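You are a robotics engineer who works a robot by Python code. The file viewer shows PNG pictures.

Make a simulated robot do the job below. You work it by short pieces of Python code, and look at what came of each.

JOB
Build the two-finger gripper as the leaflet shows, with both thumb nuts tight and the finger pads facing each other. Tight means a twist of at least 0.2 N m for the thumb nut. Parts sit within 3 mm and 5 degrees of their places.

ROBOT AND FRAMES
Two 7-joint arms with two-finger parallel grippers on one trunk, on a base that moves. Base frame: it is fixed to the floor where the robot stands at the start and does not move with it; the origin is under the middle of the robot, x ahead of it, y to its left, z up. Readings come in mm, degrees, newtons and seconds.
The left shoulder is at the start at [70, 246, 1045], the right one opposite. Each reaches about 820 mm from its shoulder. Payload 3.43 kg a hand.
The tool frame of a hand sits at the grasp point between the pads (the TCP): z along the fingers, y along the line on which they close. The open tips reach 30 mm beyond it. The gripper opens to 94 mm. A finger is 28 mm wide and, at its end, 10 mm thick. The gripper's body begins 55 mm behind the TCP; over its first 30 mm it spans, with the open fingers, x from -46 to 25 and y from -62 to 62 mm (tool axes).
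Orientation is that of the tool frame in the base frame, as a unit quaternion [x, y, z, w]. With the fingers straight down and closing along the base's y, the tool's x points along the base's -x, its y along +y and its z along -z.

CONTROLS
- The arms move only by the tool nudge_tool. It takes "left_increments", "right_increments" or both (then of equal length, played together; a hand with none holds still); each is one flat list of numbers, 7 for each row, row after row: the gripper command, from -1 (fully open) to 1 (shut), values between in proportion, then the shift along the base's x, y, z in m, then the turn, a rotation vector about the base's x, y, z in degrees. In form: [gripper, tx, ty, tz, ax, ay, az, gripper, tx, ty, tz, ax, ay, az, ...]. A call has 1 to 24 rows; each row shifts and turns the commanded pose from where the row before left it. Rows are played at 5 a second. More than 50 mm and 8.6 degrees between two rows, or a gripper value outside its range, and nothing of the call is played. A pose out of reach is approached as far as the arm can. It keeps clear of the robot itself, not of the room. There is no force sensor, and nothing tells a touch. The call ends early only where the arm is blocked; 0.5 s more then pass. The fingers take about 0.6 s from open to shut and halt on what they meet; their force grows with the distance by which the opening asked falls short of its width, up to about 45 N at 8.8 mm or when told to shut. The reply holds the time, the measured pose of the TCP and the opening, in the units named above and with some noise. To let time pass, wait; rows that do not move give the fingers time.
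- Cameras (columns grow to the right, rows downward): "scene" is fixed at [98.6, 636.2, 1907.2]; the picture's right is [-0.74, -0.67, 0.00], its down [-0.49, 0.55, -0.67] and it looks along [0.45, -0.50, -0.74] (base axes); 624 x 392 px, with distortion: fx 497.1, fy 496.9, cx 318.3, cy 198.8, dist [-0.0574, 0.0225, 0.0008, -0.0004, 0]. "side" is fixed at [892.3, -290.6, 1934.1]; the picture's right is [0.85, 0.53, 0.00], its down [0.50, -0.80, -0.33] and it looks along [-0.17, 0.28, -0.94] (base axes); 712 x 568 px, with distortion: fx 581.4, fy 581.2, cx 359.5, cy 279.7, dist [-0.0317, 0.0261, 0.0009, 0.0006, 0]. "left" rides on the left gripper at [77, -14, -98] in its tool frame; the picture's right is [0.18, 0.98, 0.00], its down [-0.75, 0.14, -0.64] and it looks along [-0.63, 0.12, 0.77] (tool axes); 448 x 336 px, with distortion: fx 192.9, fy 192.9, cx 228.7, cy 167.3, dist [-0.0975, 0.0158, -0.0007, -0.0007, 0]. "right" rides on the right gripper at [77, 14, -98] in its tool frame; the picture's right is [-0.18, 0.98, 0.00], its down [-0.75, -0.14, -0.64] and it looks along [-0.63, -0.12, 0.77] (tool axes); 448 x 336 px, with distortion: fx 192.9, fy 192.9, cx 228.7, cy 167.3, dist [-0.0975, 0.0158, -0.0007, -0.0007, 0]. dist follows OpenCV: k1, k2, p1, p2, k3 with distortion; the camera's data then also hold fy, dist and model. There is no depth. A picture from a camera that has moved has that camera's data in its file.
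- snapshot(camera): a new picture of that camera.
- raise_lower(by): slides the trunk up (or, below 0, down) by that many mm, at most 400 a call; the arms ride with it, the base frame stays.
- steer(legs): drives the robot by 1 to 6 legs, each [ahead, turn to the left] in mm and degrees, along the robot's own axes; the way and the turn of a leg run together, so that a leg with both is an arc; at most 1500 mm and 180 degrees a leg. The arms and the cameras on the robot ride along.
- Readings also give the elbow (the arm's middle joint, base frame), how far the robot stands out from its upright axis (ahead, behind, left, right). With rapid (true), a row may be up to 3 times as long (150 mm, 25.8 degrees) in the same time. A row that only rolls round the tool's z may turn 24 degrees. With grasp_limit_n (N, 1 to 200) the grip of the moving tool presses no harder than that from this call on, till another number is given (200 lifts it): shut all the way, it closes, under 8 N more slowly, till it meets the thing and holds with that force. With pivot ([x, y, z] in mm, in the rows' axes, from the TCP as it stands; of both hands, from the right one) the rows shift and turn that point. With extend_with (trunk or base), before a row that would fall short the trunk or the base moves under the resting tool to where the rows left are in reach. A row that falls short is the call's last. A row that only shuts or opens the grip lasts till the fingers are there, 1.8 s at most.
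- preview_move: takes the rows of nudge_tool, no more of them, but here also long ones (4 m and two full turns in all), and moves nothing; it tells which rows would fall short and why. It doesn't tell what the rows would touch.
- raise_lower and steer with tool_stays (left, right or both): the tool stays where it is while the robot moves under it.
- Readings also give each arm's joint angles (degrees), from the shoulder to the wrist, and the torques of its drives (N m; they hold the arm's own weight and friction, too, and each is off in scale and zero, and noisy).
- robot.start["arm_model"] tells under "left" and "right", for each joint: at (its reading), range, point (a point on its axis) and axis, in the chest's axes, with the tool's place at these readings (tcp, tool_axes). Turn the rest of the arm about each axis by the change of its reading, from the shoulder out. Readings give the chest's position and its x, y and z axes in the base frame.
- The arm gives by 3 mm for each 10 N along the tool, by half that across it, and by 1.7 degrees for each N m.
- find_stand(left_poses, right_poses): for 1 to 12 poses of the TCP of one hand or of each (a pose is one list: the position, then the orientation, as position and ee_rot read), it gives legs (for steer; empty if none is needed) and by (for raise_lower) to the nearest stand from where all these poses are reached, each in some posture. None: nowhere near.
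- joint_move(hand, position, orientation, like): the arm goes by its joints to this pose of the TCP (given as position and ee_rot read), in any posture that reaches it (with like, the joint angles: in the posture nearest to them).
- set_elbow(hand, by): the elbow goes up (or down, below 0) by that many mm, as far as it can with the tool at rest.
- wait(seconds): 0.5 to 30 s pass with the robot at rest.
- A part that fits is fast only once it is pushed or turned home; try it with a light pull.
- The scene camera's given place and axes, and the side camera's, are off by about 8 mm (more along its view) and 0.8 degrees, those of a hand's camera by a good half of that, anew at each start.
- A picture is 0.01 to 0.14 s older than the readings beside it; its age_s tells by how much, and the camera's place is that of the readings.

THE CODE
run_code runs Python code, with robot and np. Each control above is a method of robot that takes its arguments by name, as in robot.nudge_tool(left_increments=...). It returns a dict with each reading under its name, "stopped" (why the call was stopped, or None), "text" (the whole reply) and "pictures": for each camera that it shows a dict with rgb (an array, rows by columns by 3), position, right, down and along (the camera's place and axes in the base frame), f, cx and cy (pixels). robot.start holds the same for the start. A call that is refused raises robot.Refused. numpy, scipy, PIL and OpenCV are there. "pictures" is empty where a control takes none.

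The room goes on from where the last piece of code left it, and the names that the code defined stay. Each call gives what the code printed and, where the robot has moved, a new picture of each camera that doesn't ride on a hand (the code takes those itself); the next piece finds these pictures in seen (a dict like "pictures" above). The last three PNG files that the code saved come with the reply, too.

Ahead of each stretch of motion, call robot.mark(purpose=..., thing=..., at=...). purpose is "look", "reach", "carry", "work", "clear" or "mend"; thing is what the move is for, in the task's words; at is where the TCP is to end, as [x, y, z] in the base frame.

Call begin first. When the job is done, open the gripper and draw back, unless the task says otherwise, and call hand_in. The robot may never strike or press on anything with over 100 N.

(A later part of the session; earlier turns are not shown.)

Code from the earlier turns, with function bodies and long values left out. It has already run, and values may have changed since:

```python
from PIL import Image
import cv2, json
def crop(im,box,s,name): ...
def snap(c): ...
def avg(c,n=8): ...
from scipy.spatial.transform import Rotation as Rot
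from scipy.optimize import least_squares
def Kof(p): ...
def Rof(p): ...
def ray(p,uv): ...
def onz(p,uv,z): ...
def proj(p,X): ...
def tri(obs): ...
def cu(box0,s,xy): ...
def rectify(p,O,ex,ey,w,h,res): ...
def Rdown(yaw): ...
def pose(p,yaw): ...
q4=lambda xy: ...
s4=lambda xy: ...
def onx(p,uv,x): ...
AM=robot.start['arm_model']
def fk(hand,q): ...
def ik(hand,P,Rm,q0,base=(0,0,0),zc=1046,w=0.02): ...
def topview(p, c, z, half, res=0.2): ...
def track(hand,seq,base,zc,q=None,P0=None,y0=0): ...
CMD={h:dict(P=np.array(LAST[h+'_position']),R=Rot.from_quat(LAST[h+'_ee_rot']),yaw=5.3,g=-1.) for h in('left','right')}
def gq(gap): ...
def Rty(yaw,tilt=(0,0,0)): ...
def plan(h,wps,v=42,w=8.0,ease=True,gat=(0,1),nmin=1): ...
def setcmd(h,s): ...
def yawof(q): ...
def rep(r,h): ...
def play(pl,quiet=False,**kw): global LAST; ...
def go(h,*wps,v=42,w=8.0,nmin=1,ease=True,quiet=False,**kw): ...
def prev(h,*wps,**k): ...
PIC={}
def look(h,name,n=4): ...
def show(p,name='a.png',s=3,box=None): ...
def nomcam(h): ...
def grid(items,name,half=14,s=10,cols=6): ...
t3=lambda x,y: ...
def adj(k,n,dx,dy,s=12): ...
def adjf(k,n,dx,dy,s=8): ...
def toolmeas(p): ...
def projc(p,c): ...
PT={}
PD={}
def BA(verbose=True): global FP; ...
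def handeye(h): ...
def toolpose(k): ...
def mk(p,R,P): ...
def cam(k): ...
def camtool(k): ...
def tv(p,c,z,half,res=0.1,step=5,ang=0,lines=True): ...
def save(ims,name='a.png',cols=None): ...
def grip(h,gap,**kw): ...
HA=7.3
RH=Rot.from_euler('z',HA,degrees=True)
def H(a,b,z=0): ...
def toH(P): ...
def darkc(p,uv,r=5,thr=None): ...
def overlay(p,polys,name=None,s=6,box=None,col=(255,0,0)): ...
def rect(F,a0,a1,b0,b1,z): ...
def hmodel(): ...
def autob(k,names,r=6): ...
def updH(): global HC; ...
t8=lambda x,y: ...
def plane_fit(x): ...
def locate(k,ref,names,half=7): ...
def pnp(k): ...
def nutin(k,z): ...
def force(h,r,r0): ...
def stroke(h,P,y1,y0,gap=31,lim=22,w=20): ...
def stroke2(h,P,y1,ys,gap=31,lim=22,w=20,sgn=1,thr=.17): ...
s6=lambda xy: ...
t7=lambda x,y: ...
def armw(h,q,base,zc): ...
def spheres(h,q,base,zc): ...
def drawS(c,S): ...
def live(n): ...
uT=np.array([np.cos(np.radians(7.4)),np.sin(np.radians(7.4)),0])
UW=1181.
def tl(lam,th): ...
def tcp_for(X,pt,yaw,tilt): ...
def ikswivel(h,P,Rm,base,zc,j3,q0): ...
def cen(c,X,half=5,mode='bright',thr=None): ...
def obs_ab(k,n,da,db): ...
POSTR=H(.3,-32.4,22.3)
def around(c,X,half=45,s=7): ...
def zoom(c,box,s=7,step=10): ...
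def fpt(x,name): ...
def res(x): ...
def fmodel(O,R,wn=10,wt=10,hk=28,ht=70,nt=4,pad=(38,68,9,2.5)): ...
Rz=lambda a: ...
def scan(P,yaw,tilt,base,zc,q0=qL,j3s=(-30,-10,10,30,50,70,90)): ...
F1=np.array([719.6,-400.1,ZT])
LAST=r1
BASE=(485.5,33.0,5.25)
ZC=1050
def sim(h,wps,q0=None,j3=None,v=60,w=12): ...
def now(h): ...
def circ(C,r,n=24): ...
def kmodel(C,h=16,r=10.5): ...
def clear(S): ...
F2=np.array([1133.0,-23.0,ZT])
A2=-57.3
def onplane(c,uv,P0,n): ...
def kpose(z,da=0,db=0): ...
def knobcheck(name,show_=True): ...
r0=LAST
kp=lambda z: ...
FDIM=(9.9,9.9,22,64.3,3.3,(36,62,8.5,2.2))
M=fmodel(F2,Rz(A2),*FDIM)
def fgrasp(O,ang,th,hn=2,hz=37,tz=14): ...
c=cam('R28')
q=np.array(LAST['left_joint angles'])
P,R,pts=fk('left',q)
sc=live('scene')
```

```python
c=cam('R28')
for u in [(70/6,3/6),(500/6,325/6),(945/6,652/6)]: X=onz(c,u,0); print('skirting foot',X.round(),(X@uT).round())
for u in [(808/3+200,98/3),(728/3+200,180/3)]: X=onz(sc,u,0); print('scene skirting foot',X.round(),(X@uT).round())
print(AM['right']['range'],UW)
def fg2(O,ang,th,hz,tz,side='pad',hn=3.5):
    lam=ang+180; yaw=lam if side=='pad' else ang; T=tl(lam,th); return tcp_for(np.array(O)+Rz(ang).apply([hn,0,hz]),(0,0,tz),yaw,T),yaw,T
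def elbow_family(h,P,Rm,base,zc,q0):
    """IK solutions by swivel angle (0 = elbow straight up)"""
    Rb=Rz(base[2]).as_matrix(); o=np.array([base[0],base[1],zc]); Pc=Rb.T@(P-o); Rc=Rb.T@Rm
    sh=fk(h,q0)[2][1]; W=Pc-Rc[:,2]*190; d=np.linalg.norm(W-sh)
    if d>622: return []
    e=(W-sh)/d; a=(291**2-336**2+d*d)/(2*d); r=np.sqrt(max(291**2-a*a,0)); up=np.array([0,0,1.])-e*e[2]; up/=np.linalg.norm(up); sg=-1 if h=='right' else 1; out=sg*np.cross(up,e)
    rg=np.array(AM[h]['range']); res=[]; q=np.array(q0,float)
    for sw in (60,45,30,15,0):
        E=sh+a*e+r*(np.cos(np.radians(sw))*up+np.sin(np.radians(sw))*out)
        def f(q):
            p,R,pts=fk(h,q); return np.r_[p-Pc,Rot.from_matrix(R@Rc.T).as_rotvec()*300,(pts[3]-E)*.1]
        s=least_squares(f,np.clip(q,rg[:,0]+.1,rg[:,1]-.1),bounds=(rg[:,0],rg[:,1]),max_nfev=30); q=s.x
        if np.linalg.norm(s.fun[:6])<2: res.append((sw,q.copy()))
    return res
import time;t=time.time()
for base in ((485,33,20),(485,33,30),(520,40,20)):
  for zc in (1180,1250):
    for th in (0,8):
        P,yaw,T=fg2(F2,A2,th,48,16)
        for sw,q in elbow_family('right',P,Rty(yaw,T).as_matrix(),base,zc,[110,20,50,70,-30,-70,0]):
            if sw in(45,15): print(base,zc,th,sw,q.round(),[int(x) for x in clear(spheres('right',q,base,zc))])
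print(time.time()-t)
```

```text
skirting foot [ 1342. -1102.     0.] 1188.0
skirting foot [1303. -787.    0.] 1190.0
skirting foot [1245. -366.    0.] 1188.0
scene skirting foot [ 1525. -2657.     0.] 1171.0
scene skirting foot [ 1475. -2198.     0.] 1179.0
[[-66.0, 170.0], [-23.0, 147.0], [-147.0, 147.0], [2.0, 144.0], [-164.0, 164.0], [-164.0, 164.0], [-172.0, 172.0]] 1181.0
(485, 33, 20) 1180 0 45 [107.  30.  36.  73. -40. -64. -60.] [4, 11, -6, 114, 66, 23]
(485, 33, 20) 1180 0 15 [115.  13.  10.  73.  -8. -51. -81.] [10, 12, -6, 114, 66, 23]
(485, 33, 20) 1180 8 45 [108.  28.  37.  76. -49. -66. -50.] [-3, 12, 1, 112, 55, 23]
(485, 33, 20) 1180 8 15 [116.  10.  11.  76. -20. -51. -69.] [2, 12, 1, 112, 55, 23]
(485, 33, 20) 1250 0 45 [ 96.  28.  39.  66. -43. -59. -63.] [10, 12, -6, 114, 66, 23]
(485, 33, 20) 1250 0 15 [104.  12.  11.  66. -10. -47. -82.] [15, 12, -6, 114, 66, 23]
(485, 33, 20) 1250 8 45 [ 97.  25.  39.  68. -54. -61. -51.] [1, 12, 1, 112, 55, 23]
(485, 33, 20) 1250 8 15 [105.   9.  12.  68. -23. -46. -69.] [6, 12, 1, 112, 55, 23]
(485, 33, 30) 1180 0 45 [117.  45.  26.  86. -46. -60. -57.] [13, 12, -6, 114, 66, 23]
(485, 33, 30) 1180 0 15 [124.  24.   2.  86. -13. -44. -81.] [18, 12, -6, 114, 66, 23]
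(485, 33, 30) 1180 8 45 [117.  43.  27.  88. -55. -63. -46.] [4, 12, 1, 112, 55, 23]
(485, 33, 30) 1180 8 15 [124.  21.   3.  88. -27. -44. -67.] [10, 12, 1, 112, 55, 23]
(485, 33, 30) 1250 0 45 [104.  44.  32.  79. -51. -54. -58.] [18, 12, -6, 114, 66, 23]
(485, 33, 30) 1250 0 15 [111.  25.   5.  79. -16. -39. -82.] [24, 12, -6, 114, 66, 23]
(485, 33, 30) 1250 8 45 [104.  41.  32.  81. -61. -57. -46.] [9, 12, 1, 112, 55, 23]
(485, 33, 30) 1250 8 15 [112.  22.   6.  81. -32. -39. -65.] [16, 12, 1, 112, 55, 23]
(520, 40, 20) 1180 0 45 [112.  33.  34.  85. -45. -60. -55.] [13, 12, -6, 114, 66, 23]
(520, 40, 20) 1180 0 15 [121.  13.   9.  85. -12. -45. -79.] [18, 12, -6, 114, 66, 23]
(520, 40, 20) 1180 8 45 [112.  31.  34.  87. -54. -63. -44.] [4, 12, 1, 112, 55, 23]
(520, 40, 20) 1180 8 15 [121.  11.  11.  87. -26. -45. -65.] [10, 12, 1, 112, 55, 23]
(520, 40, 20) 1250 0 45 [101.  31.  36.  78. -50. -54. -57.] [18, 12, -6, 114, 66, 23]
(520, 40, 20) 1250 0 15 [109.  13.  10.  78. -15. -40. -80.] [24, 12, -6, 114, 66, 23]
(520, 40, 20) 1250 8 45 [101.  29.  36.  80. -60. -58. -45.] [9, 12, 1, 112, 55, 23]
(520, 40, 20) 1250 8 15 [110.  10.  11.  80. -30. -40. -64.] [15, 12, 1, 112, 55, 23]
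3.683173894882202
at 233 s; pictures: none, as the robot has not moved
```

```python
UW=1198.
def chestclear(S,base,zc):
    X=(S[5:,:3]-[base[0],base[1],zc])@Rz(base[2]).as_matrix(); lo=np.array([-90,-170,-160]);hi=np.array([120,170,110])
    return int((np.linalg.norm(X-np.clip(X,lo,hi),axis=1)-S[5:,3]).min())
t=time.time()
for base in ((485,33,30),(485,33,40),(520,45,30),(515,45,40)):
    zc=1250
    P,yaw,T=fg2(F2,A2,0,52,18)
    for nm,(P,yaw,T),q0 in (('pick',(P,yaw,T),[110,20,50,70,-30,-70,0]),('postL',(H(0,32.6,75),97.3,np.zeros(3)),[130,20,50,120,-30,-70,0])):
        for sw,q in elbow_family('right',P,Rty(yaw,T).as_matrix(),base,zc,q0):
            S=spheres('right',q,base,zc)
            if sw in(60,30,0): print(base,nm,sw,q.round(),[int(x) for x in clear(S)],chestclear(S,base,zc))
for base,zc in ((BASE,1050),(BASE,1250)):
    for sw,q in elbow_family('right',H(0,-32.4,50),Rty(97.3).as_matrix(),base,zc,[130,20,50,120,-30,-70,0]):
        S=spheres('right',q,base,zc); print(base,zc,'postR',sw,q.round(),[int(x) for x in clear(S)],chestclear(S,base,zc))
print(time.time()-t)
```

```text
(485, 33, 30) pick 60 [ 95.  52.  50.  80. -62. -65. -52.] [15, 12, 11, 120, 67, 23] 280
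(485, 33, 30) pick 30 [110.  35.  17.  80. -36. -45. -68.] [25, 12, 11, 120, 67, 23] 255
(485, 33, 30) pick 0 [112.  15.  -6.  80.   9. -37. -99.] [28, 12, 11, 120, 67, 23] 221
(485, 33, 30) postL 60 [110.   6.  60. 124. -69. -66.  63.] [207, 22, 233, 212, 257, 9] 81
(485, 33, 30) postL 30 [133. -10.  50. 124. -54. -38.  46.] [207, 22, 318, 212, 257, 22] 81
(485, 33, 30) postL 0 [148. -23.  47. 124. -21. -23.  14.] [207, 22, 401, 213, 257, 22] 72
(485, 33, 40) pick 60 [104.  69.  40.  90. -67. -62. -50.] [19, 12, 11, 120, 67, 23] 302
(485, 33, 40) pick 30 [121.  48.   5.  90. -43. -41. -66.] [31, 12, 11, 120, 67, 23] 274
(485, 33, 40) pick 0 [ 119.   26.  -14.   90.    8.  -30. -104.] [35, 13, 11, 120, 67, 23] 237
(485, 33, 40) postL 60 [112.  15.  56. 132. -74. -65.  71.] [207, 22, 204, 212, 256, 9] 68
(485, 33, 40) postL 30 [135.  -4.  45. 132. -62. -35.  57.] [207, 22, 296, 212, 257, 22] 68
(485, 33, 40) postL 0 [153. -23.  42. 132.  -6. -16.   3.] [207, 22, 401, 212, 257, 22] 62
(520, 45, 30) pick 60 [ 99.  57.  45.  90. -67. -62. -46.] [21, 12, 11, 120, 67, 23] 287
(520, 45, 30) pick 30 [115.  37.  13.  90. -43. -40. -63.] [33, 12, 11, 120, 67, 23] 255
(520, 45, 30) pick 0 [ 117.   14.   -7.   90.    7.  -30. -101.] [35, 13, 11, 120, 67, 23] 216
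(520, 45, 30) postL 60 [111.   2.  62. 127. -71. -66.  70.] [207, 22, 206, 212, 254, 9] 46
(520, 45, 30) postL 30 [135. -13.  54. 127. -57. -37.  54.] [207, 22, 298, 212, 257, 22] 46
(520, 45, 30) postL 0 [148. -23.  53. 128. -33. -23.  30.] [207, 22, 369, 213, 257, 22] 45
(515, 45, 40) pick 60 [113.  73.  30.  98. -71. -61. -46.] [23, 12, 11, 120, 67, 23] 305
(515, 45, 40) pick 30 [126.  50.   0.  98. -50. -37. -61.] [37, 13, 11, 120, 67, 23] 274
(515, 45, 40) pick 0 [ 122.   26.  -15.   98.    6.  -24. -106.] [38, 13, 11, 120, 67, 23] 233
(515, 45, 40) postL 60 [112.  10.  58. 134. -75. -65.  79.] [207, 22, 183, 212, 256, 9] 39
(515, 45, 40) postL 30 [136.  -7.  49. 134. -65. -34.  65.] [207, 22, 280, 212, 257, 22] 39
(515, 45, 40) postL 0 [154. -23.  48. 134. -20. -15.  21.] [207, 22, 389, 213, 257, 22] 39
(485.5, 33.0, 5.25) 1050 postR 60 [123.   7.  86. 120. -35. -89.  42.] [172, 22, 343, 187, 207, 22] 50
(485.5, 33.0, 5.25) 1050 postR 45 [136.   5.  78. 120. -29. -76.  30.] [172, 22, 384, 187, 207, 22] 50
(485.5, 33.0, 5.25) 1050 postR 30 [149.   1.  71. 121. -18. -66.  16.] [172, 22, 401, 187, 207, 22] 50
(485.5, 33.0, 5.25) 1050 postR 15 [162.  -4.  66. 121.  -3. -59.   1.] [172, 22, 401, 187, 207, 22] 50
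(485.5, 33.0, 5.25) 1050 postR 0 [170.  -7.  62. 120.   8. -57.  -9.] [172, 22, 401, 187, 207, 22] 45
(485.5, 33.0, 5.25) 1250 postR 60 [107.  -6.  61. 118. -71. -64.  44.] [172, 22, 311, 187, 207, 22] 64
(485.5, 33.0, 5.25) 1250 postR 45 [119. -13.  56. 118. -65. -50.  38.] [172, 22, 336, 187, 207, 22] 64
(485.5, 33.0, 5.25) 1250 postR 30 [130. -21.  53. 118. -54. -37.  28.] [172, 22, 374, 187, 207, 22] 64
(485.5, 33.0, 5.25) 1250 postR 15 [133. -23.  53. 118. -51. -34.  25.] [172, 22, 385, 188, 207, 22] 64
(485.5, 33.0, 5.25) 1250 postR 0 [133. -23.  53. 118. -50. -34.  24.] [172, 22, 385, 188, 207, 22] 64
2.28023099899292
at 233 s; pictures: none, as the robot has not moved
```

```python
robot.mark(purpose='clear',thing='knob',at=[790,370,1010])
go('left',(kp(17),HA,27.5),quiet=True)
go('left',(kp(45)+RH.apply([6,0,0]),HA,30),((760,230,1000),15,36,tl(15,32)),((790,370,1010),32,45,tl(32,15)),v=38)
now('left')
sd=live('side'); Image.fromarray(zoom(sd,around(sd,H(0,0,10),45),9)).save('a.png')
W=[((860,-380,945),68),((745,-60,1000),88),(H(.3,-32.4,90),97.3)]
sim('right',W); prev('right',*W,(H(.3,-32.4,45),97.3))
```

```text
left t 236.1 cmd [ 790.  370. 1010.] 32.0 err [0.4 0.7 0. ] [-0.2  0.1 -0.4] gap 44.8 q [147.2, 80.7, 56.0, 123.3, 70.3, 140.5, -161.2] tq [8.98, -8.06, 9.44, -1.74, 0.13, 0.3, 0.14] 
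clear(leaflet,idx,wall,table) [266, 22, 267, 188, 341, 22] elbow [559.5, 569.6, 1098.8]
[ 863. -383.  942.   68.] [ 127.  106.   72.  124.  -31. -144.   15.] 0.0 [112, 24, 328, 150, 370, 23]
[ 842. -330.  954.   71.] [ 126.  103.   76.  133.  -24. -144.   23.] 0.0 [111, 22, 341, 158, 330, 24]
[ 822. -275.  963.   75.] [ 127.   98.   77.  140.  -21. -140.   29.] 0.0 [125, 22, 352, 174, 289, 24]
[ 802. -220.  973.   78.] [ 127.   90.   79.  144.  -19. -133.   34.] 1.0 [141, 22, 363, 187, 255, 24]
[ 783. -165.  982.   81.] [ 117.   76.   93.  144.  -16. -128.   40.] 9.5 [153, 22, 367, 187, 227, 24]
[ 763. -110.  991.   85.] [ 111.   62.  102.  144.  -15. -124.   49.] 5.5 [173, 22, 383, 187, 209, 22]
[744. -55. 999.  88.] [ 113.   48.  103.  142.  -17. -118.   54.] 0.0 [190, 22, 399, 187, 202, 22]
[736.   4. 992.  91.] [ 112.   33.  101.  136.  -23. -113.   56.] 0.0 [182, 4, 358, 187, 193, 22]
[727.  62. 985.  94.] [ 111.   20.  100.  128.  -28. -111.   57.] 0.0 [163, 4, 331, 187, 200, 22]
[719. 120. 978.  97.] [ 110.    7.   99.  118.  -32. -110.   56.] 0.0 [153, 4, 319, 187, 221, 9]
right hand would fall short: row 2, 3 (row 2: joint 4 at its end (1 is at the shoulder); short by 81.0 mm and 4.0 degrees; another posture of the arm reaches the last pose; with extend_with the robot looks for a place from which the rows are in reach)
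at 236 s; pictures: scene, side, a.png
```

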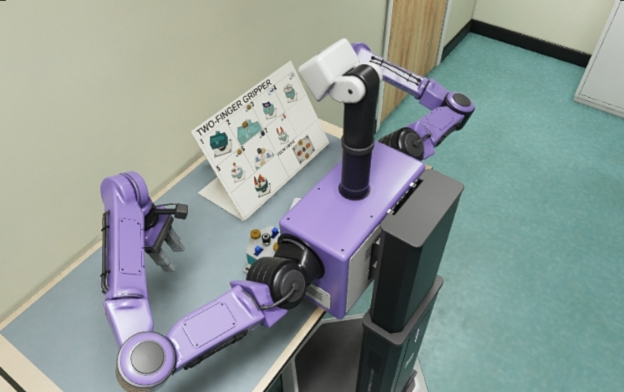

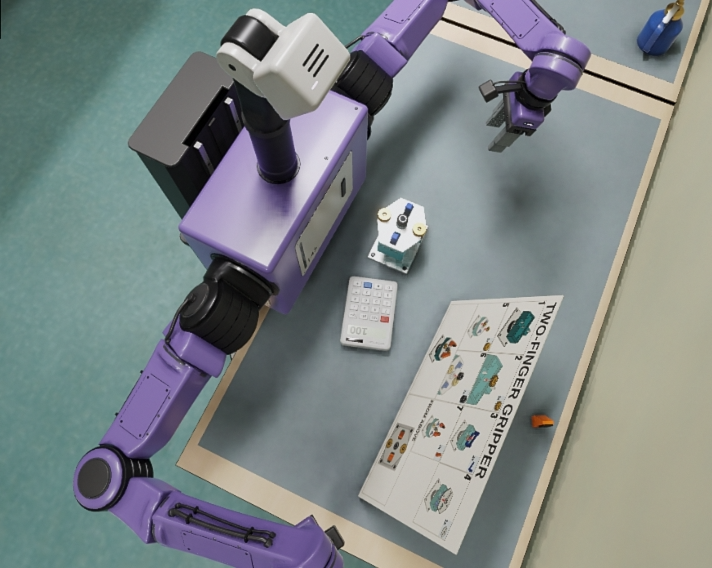

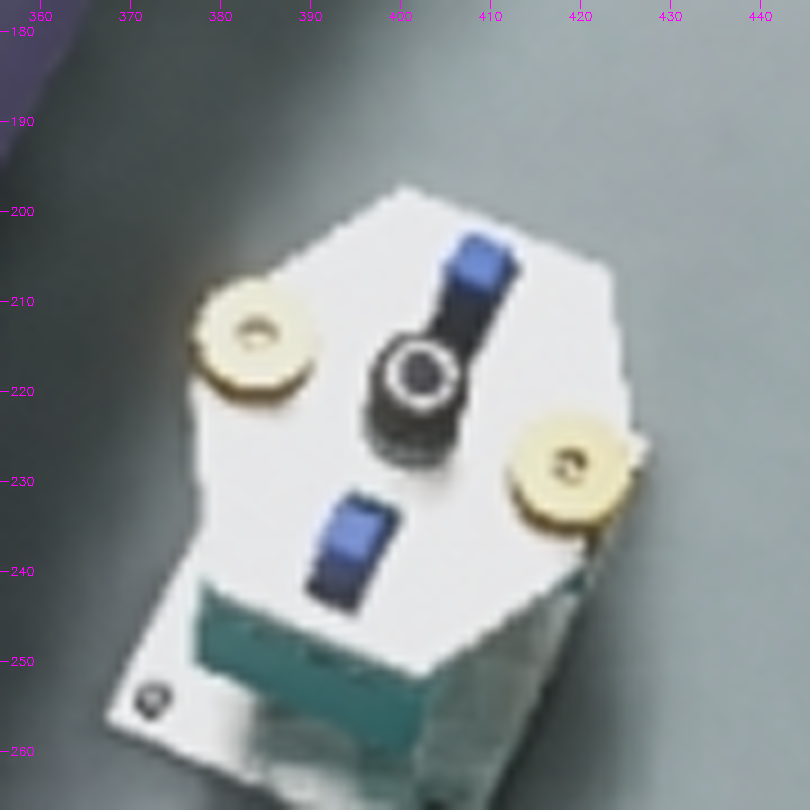

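```python
W=[((872,-340,955),69),((848,-200,995),78),((795,-30,1000),88),(H(.3,-32.4,84),97.3)]
sim('right',W); prev('right',*W,(H(.3,-32.4,45),97.3))
ct=camtool('R31')
# finger pose in the tool: base frame of finger -> tool: n = -x, t = +y, up = -z
def f_in_tool(x):  # x: base centre (3), pitch about y, for camera on the back side
    R=Rot.from_euler('y',x[3],degrees=True)*Rot.from_quat([0,1,0,0]); return np.array(x[:3]),R
O,R=f_in_tool([0,0,44.4,0])
save([overlay(ct,fmodel(O,R,*FDIM),None,8,(185,100,290,210)),zoom(ct,(185,100,290,210),8,5)],'a.png')
for k in ('R29','R30'):
    Rt,Pt=toolpose(k); print(Rt.inv().apply(F1-Pt).round(2))
```

```text
[ 880. -369.  936.   68.] [ 131.  102.   67.  123.  -34. -139.   14.] 0.0 [91, 24, 309, 158, 352, 23]
[ 868. -318.  961.   70.] [ 131.   97.   70.  128.  -26. -140.   23.] 0.0 [90, 22, 314, 176, 312, 23]
[ 859. -262.  977.   74.] [ 132.   89.   71.  132.  -23. -135.   27.] 0.0 [100, 22, 315, 187, 267, 24]
[ 849. -206.  993.   78.] [ 133.   79.   73.  134.  -21. -128.   30.] 0.0 [111, 22, 316, 187, 227, 24]
[ 832. -149.  996.   81.] [ 132.   69.   76.  135.  -21. -120.   32.] 0.0 [122, 22, 325, 187, 195, 24]
[815. -93. 998.  84.] [ 130.   57.   79.  135.  -22. -112.   34.] 0.0 [133, 22, 334, 187, 170, 22]
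[ 797.  -36. 1000.   88.] [ 129.   45.   83.  132.  -23. -106.   36.] 0.0 [144, 22, 344, 187, 154, 22]
[772.  16. 991.  91.] [ 128.   33.   85.  129.  -25. -100.   38.] 0.0 [157, 22, 362, 187, 160, 22]
[745.  68. 982.  94.] [127.  20.  87. 125. -27. -95.  40.] 0.0 [171, 22, 366, 187, 185, 22]
[719. 120. 972.  97.] [126.   8.  88. 118. -29. -92.  41.] 0.0 [188, 22, 354, 187, 221, 22]
every row is in reach
[ 0.47 -0.85 43.64]
[ 0.53 -0.99 44.82]
at 236 s; pictures: scene, side, a.png
```

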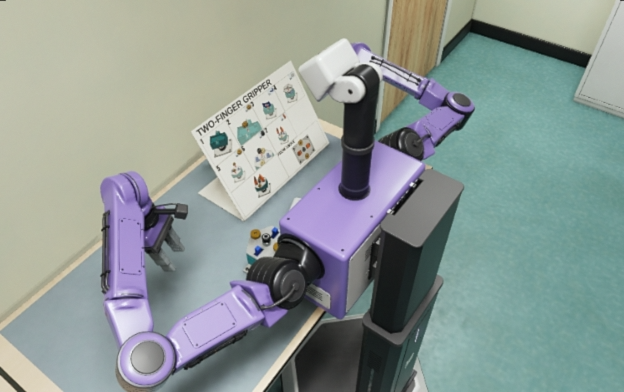

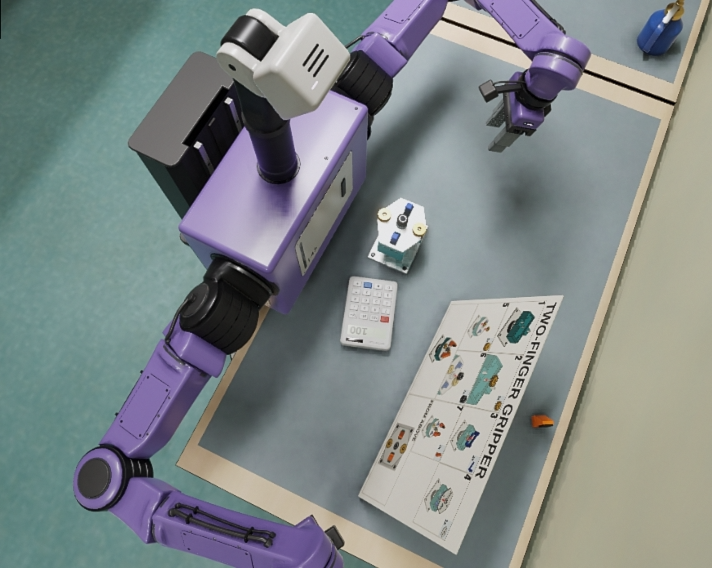

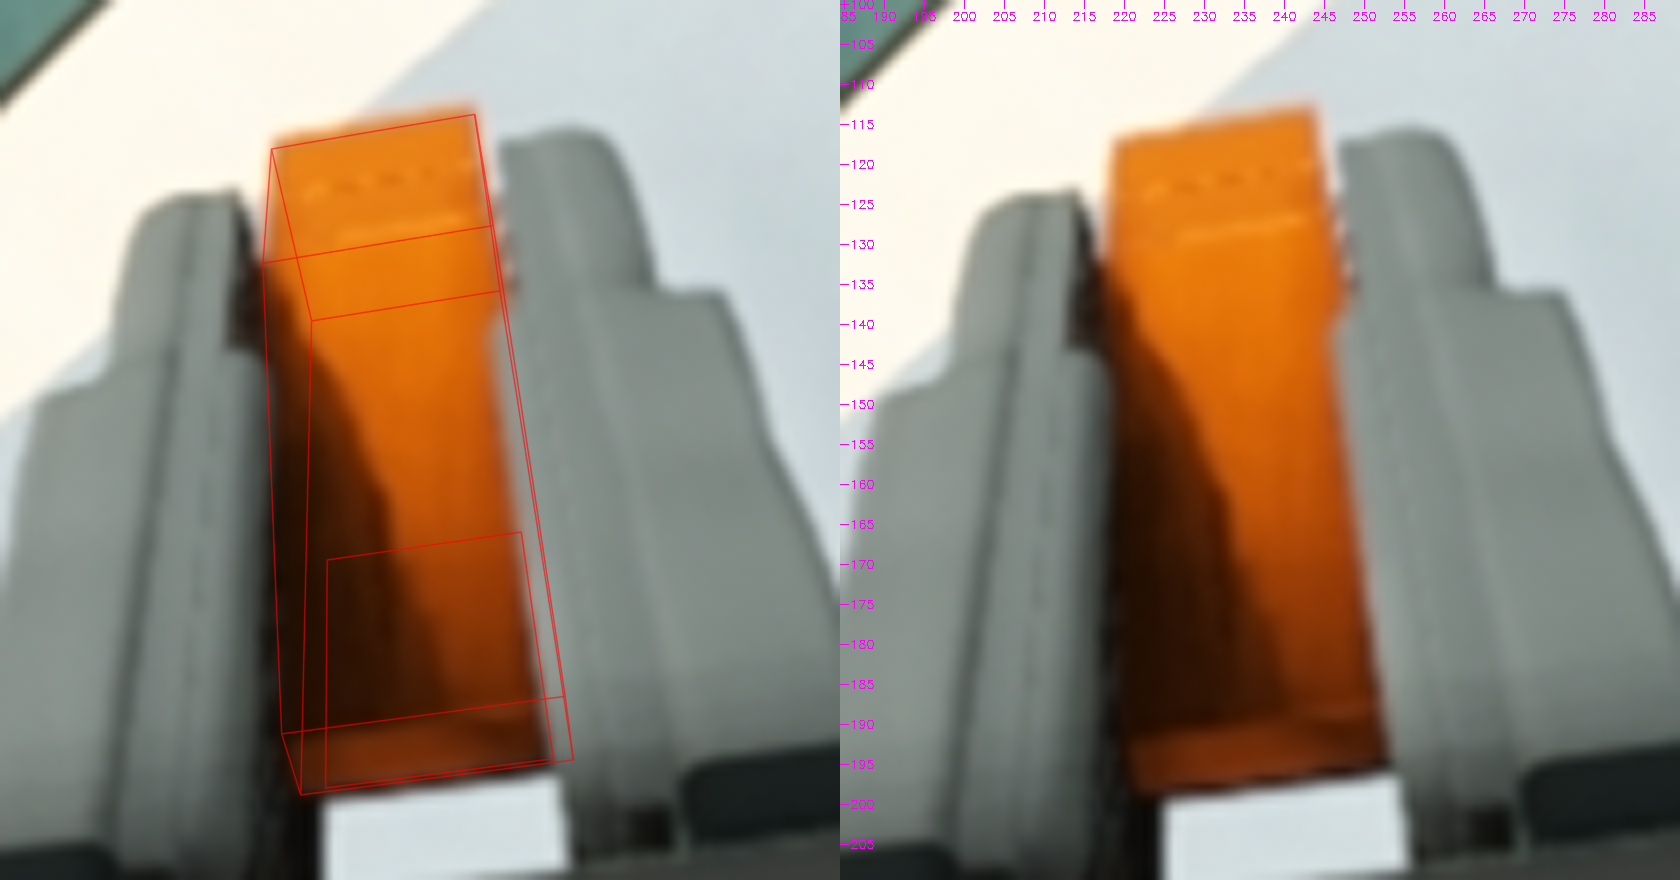

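```python
FDIM=(10,10,20,65,3.5,(36,63,8.5,2.2))
FT=np.array([.85,.05,44.3])
def fpose(post,z,da=0,db=0,FT_=None): 
    X=toH(post); return tcp_for(H(X[0]+da,X[1]+db,z),FT if FT_ is None else FT_,97.3,np.zeros(3))
robot.mark(purpose='carry',thing='finger',at=fpose(POSTR,5).round().tolist())
go('right',((872,-340,955),69),((848,-200,995),78),((790,-20,1000),89),(fpose(POSTR,46)+[4,-10,0],96.5),(fpose(POSTR,36),97.3),v=42)
now('right')
look('right','R32',6); c=cam('R32'); show('R32','b.png',3)
save([tv(c,PT[n],PT[n][2],10,.05,step=2,ang=HA) for n in ['studN','studF','blue','red','bFR','bNR']],'a.png',3)
```

```text
right t 239.9 cmd [718.6 120.6 968.2] 97.3 err [ 0.  -3.8  0.7] [-0.1 -0.1  0.1] gap 21.1 q [126.2, 8.5, 87.9, 119.1, -29.3, -91.4, 40.9] tq [9.55, 4.39, 6.97, -3.97, -0.08, 0.04, 0.1] 
clear(leaflet,idx,wall,table) [187, 22, 355, 187, 218, 22] elbow [815.4, -199.0, 1217.8]
at 240 s; pictures: scene, side, b.png, a.png
```

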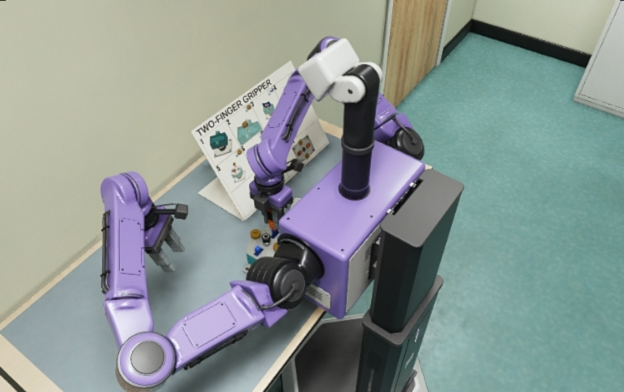

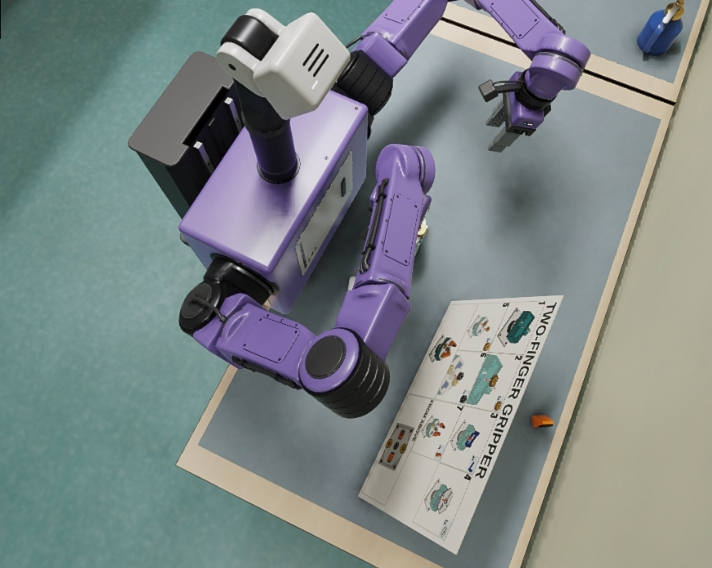

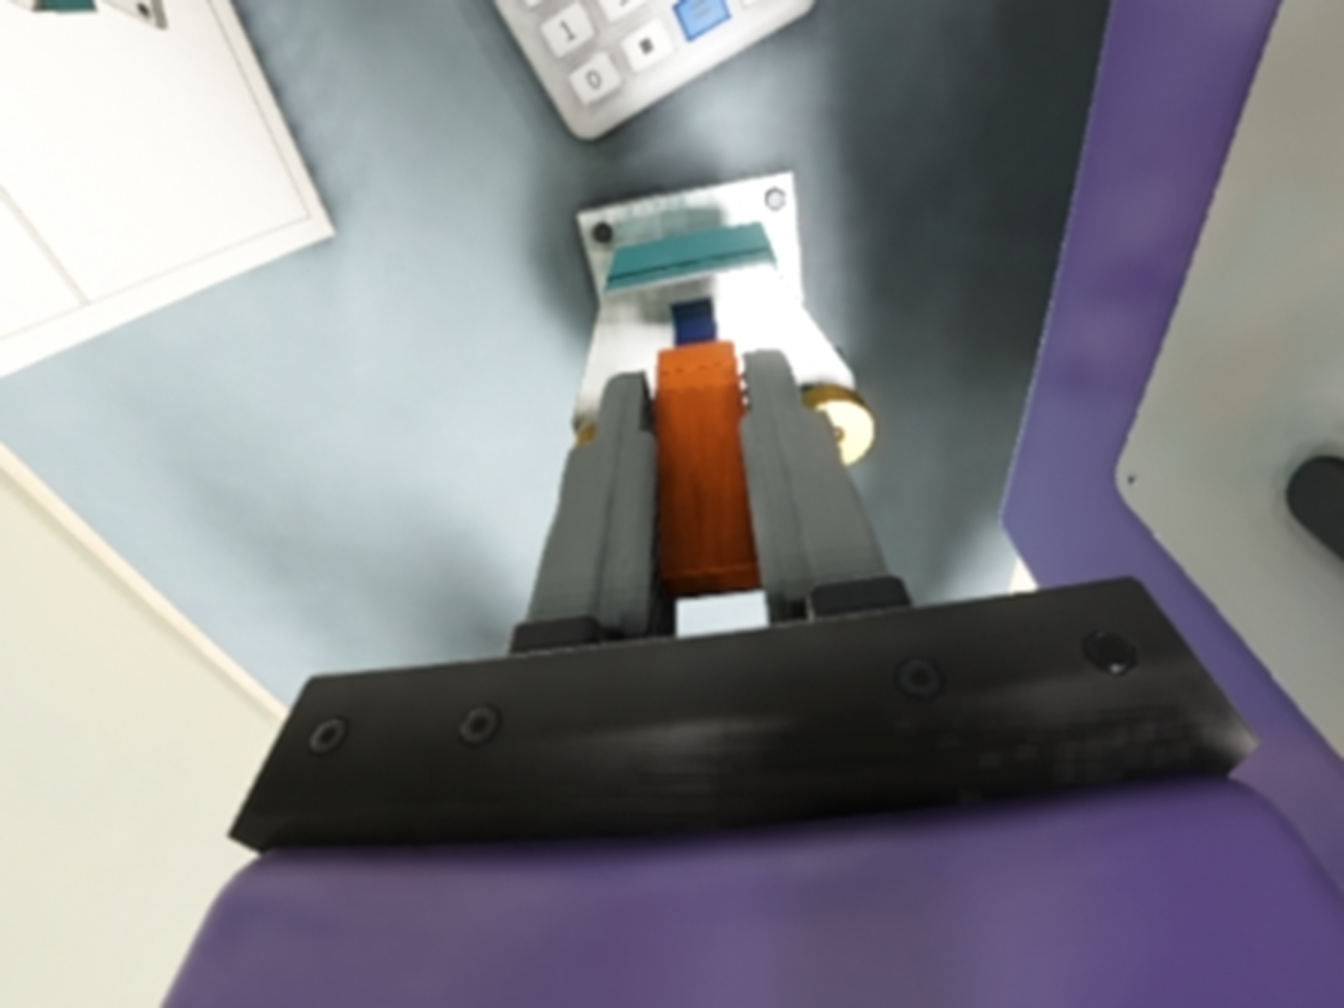

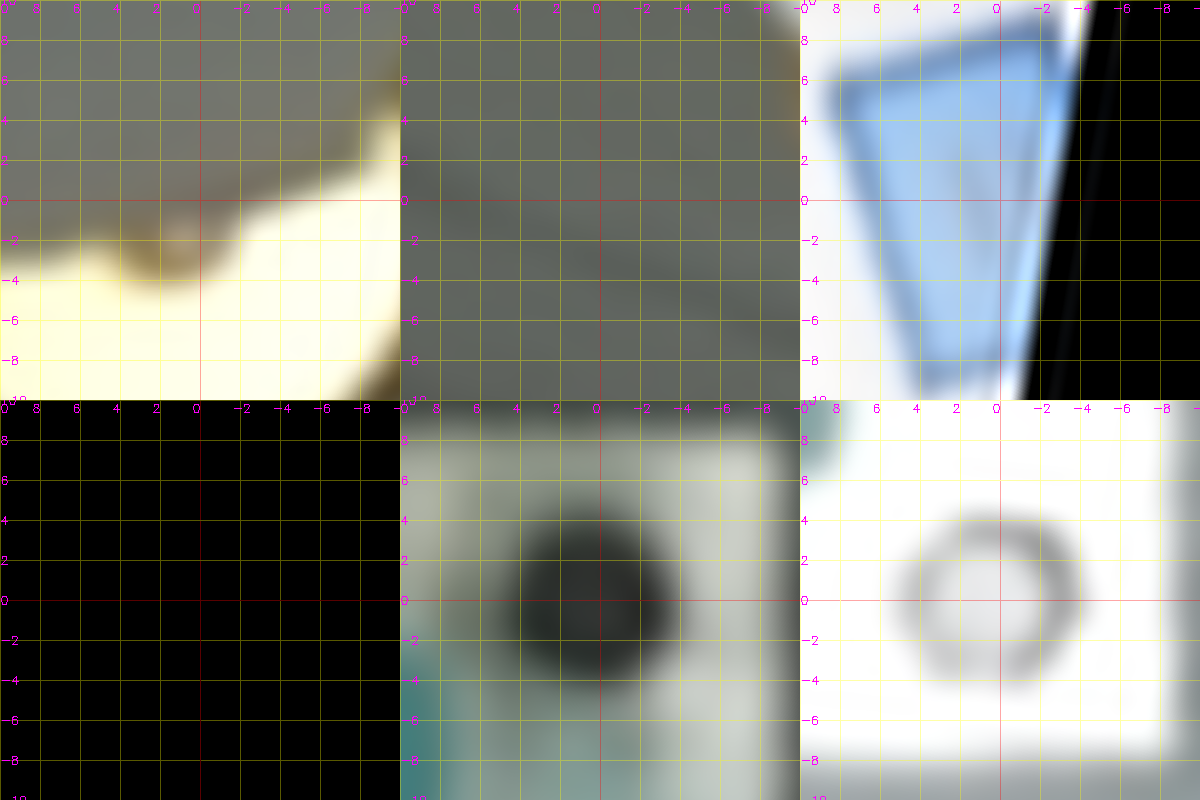

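```python
for n,d in dict(bFR=(.1,.3),bNR=(0,.5),blue=(-.3,.5),studN=(-.5,.9)).items(): obs_ab('R32',n,*d)
pnp('R32');print(PD['R32'].round(2),PIC['R32']['res'])
def postmodel(P,w=6,z0=2):
    X=toH(P); sq=lambda z,w:[H(X[0]+a*w,X[1]+b*w,z) for a,b in((1,1),(1,-1),(-1,-1),(-1,1),(1,1))]
    return [sq(21.3,w),sq(22.3,w-1)]+[[H(X[0]+a*w,X[1]+b*w,z0),H(X[0]+a*w,X[1]+b*w,21.3)] for a,b in((1,-1),(-1,-1))]
def fcheck(name,post,FT,Rf,box=(200,85,270,155),s=12):
    R,P=toolpose(name); Fb=P+R.apply(FT); c=cam(name)
    print(name,'finger base - post',(toH(Fb)-toH(post)*[1,1,0]).round(2),'rot err (H)',RH.inv().apply(np.degrees((R*CMD['right']['R'].inv()).as_rotvec())).round(2),'true-cmd',(P-CMD['right']['P']).round(2))
    im=overlay(c,fmodel(Fb,R*Rf,*FDIM)[:4],None,s,box); c2=dict(c); 
    save([im,overlay(c,postmodel(post),None,s,box,col=(0,255,0))],'a.png')
    return toH(Fb)-toH(post)*[1,1,0]
RF1=Rot.from_quat([0,1,0,0])
e=fcheck('R32',POSTR,FT,RF1)
```

```text
[ 0.25 -0.36 -0.44 -0.01  0.01  0.01] {'bFR': [0.2, 0.1], 'bNR': [0.2, -0.0], 'blue': [-0.1, -0.1], 'studN': [-0.2, -0.1]}
R32 finger base - post [-0.04 -3.39 35.6 ] rot err (H) [-0.07 -0.09  0.02] true-cmd [ 0.32 -3.32 -0.4 ]
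at 240 s; pictures: a.png
```

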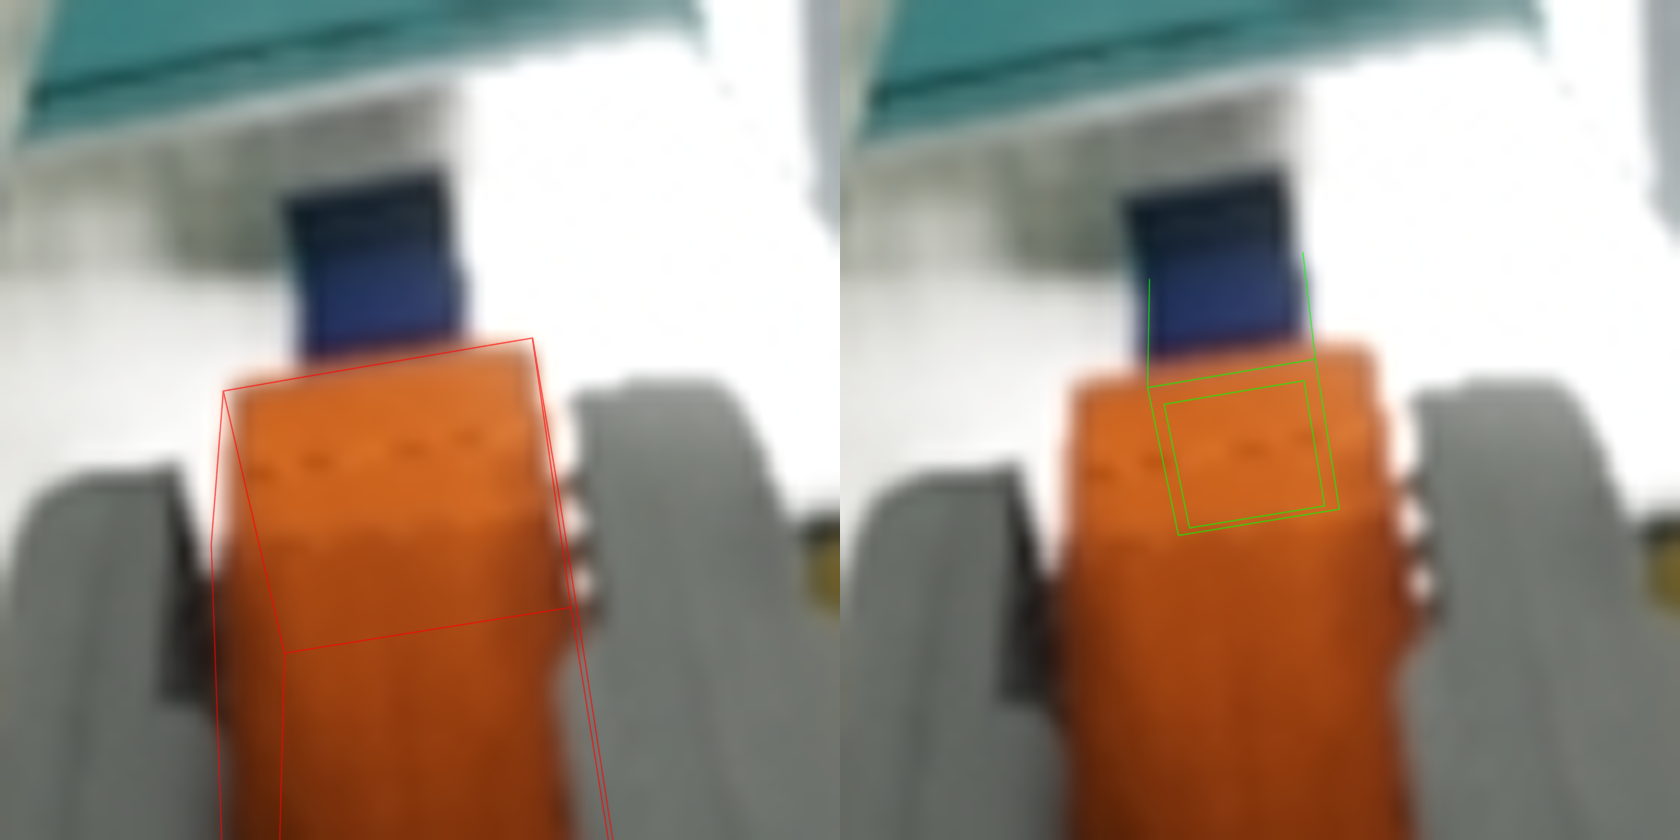

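```python
r0=LAST
fp=lambda z: fpose(POSTR,z+.4,.55,3.4)
go('right',(fp(27),97.3),(fp(18),97.3),v=5)
print('force',force('right',LAST,r0).round(1))
look('right','R33',5); locate('R33','R32',['bFR','bNR'],half=6); e=fcheck('R33',POSTR,FT,RF1)
```

```text
right t 241.2 cmd [718.7 124.1 950.6] 97.3 err [ 0.7 -2.1  6. ] [-0.2 -0.2 -0.1] gap 21.1 q [125.4, 7.2, 86.4, 118.9, -31.6, -89.6, 40.7] tq [7.7, 0.42, 2.84, -1.61, 0.11, 0.35, 0.14] 
force [ 1.2 -1.4 15.5  0. ]
R33 finger base - post [ 1.19  0.56 23.94] rot err (H) [-0.17 -0.17 -0.07] true-cmd [ 0.85 -2.62  5.53]
at 241 s; pictures: scene, side, a.png
```

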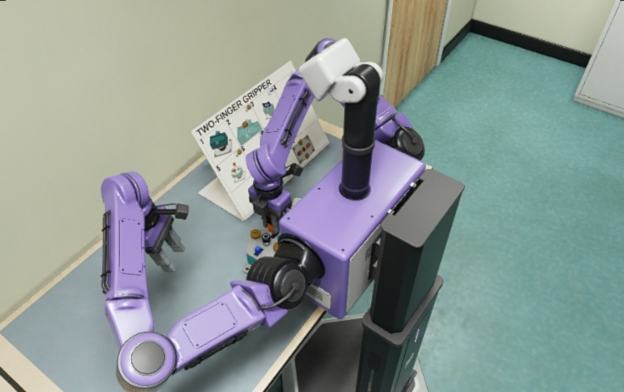

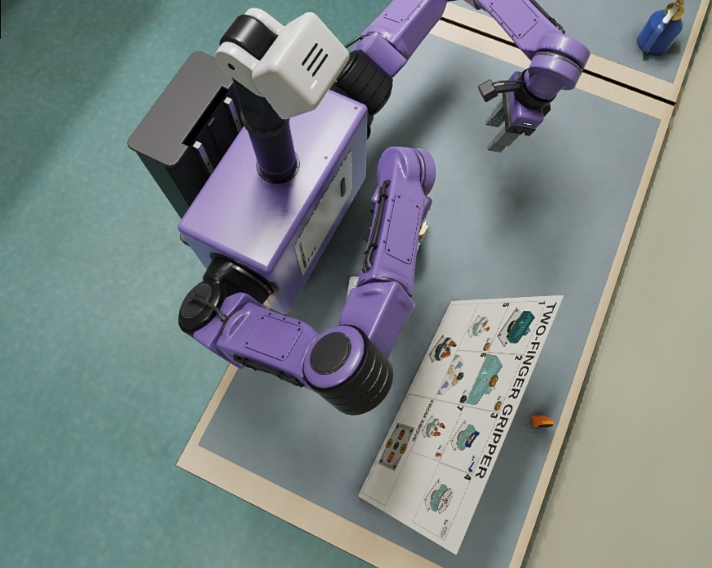

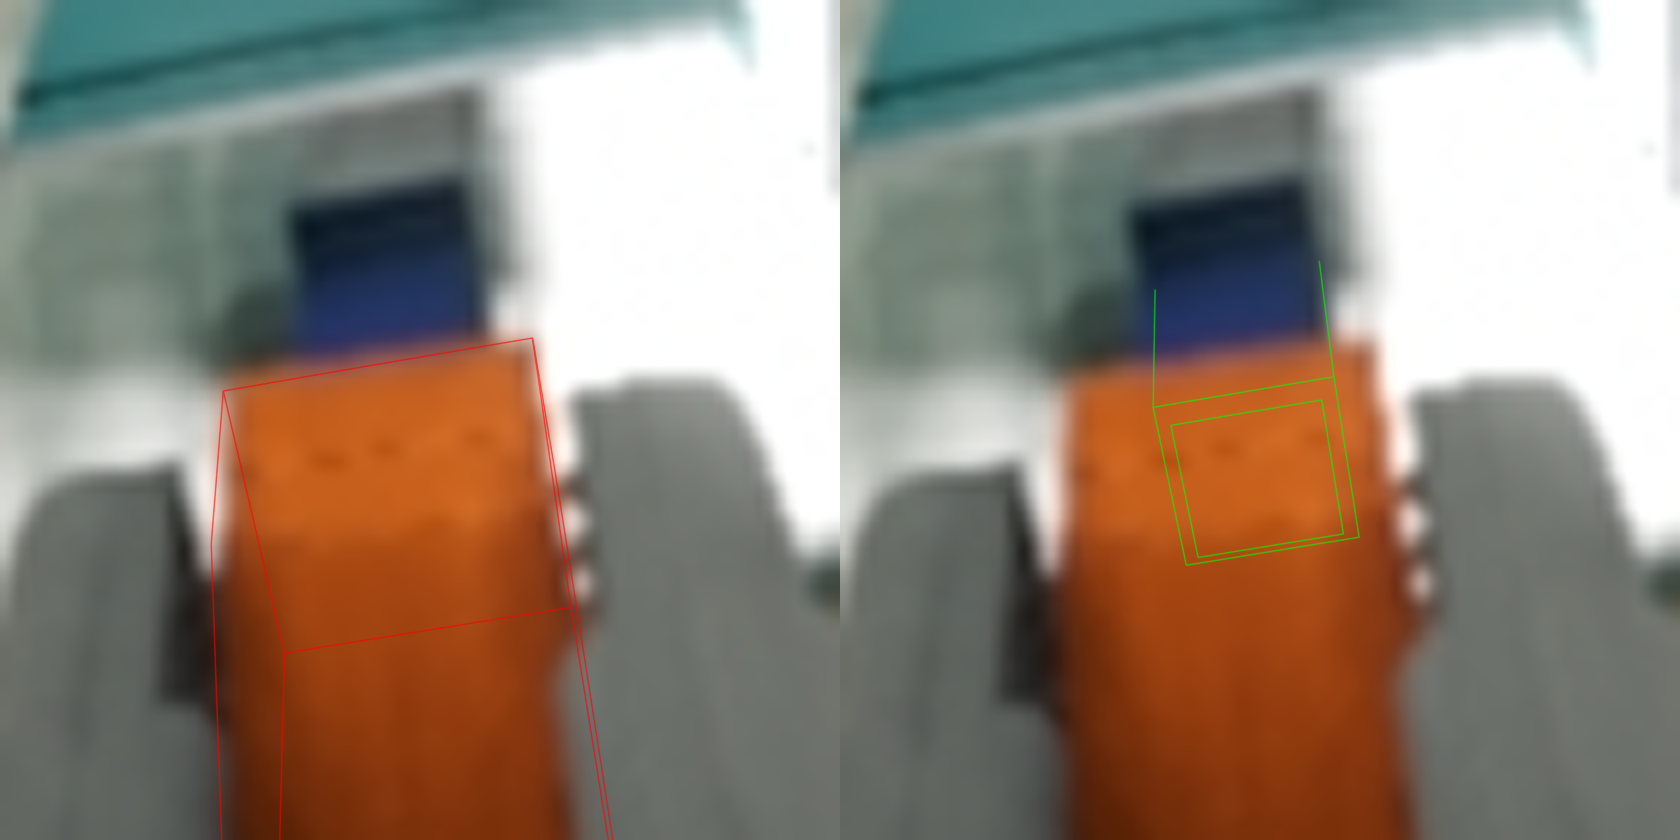

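```python
look('left','L43',8); c=cam('L43'); print(proj(c,POSTR),c['position'].round())
show('L43','a.png',3)
sc=live('scene'); Image.fromarray(zoom(sc,around(sc,POSTR,30),14)).save('b.png')
# back views of post and finger in the plane of their back faces
def backview(k,b,a0=16,z0=50,w=32,h=52,res=.05):
    im=np.ascontiguousarray(rectify(cam(k),H(a0,b,z0),RH.apply([-1,0,0]),np.array([0,0,-1.]),w,h,res)); ov=im.copy()
    for a in range(-14,15,2): i=int((a0-a)/res); cv2.line(ov,(i,0),(i,im.shape[0]),(255,255,0) if a else (255,0,0),1); cv2.putText(im,str(a),(i-8,12),0,.4,(255,0,255),1)
    for z in range(0,z0,2): i=int((z0-z)/res); cv2.line(ov,(0,i),(im.shape[1],i),(255,255,0),1); cv2.putText(im,str(z),(0,i+4),0,.4,(255,0,255),1)
    return cv2.addWeighted(im,.7,ov,.3,0)
save([backview('R32',-38.4),backview('R33',-38.4),backview('R33',-41.9)],'c.png')
```

```text
[[  -7.59 -238.57]] [ 756.  330. 1120.]
at 241 s; pictures: a.png, b.png, c.png
```

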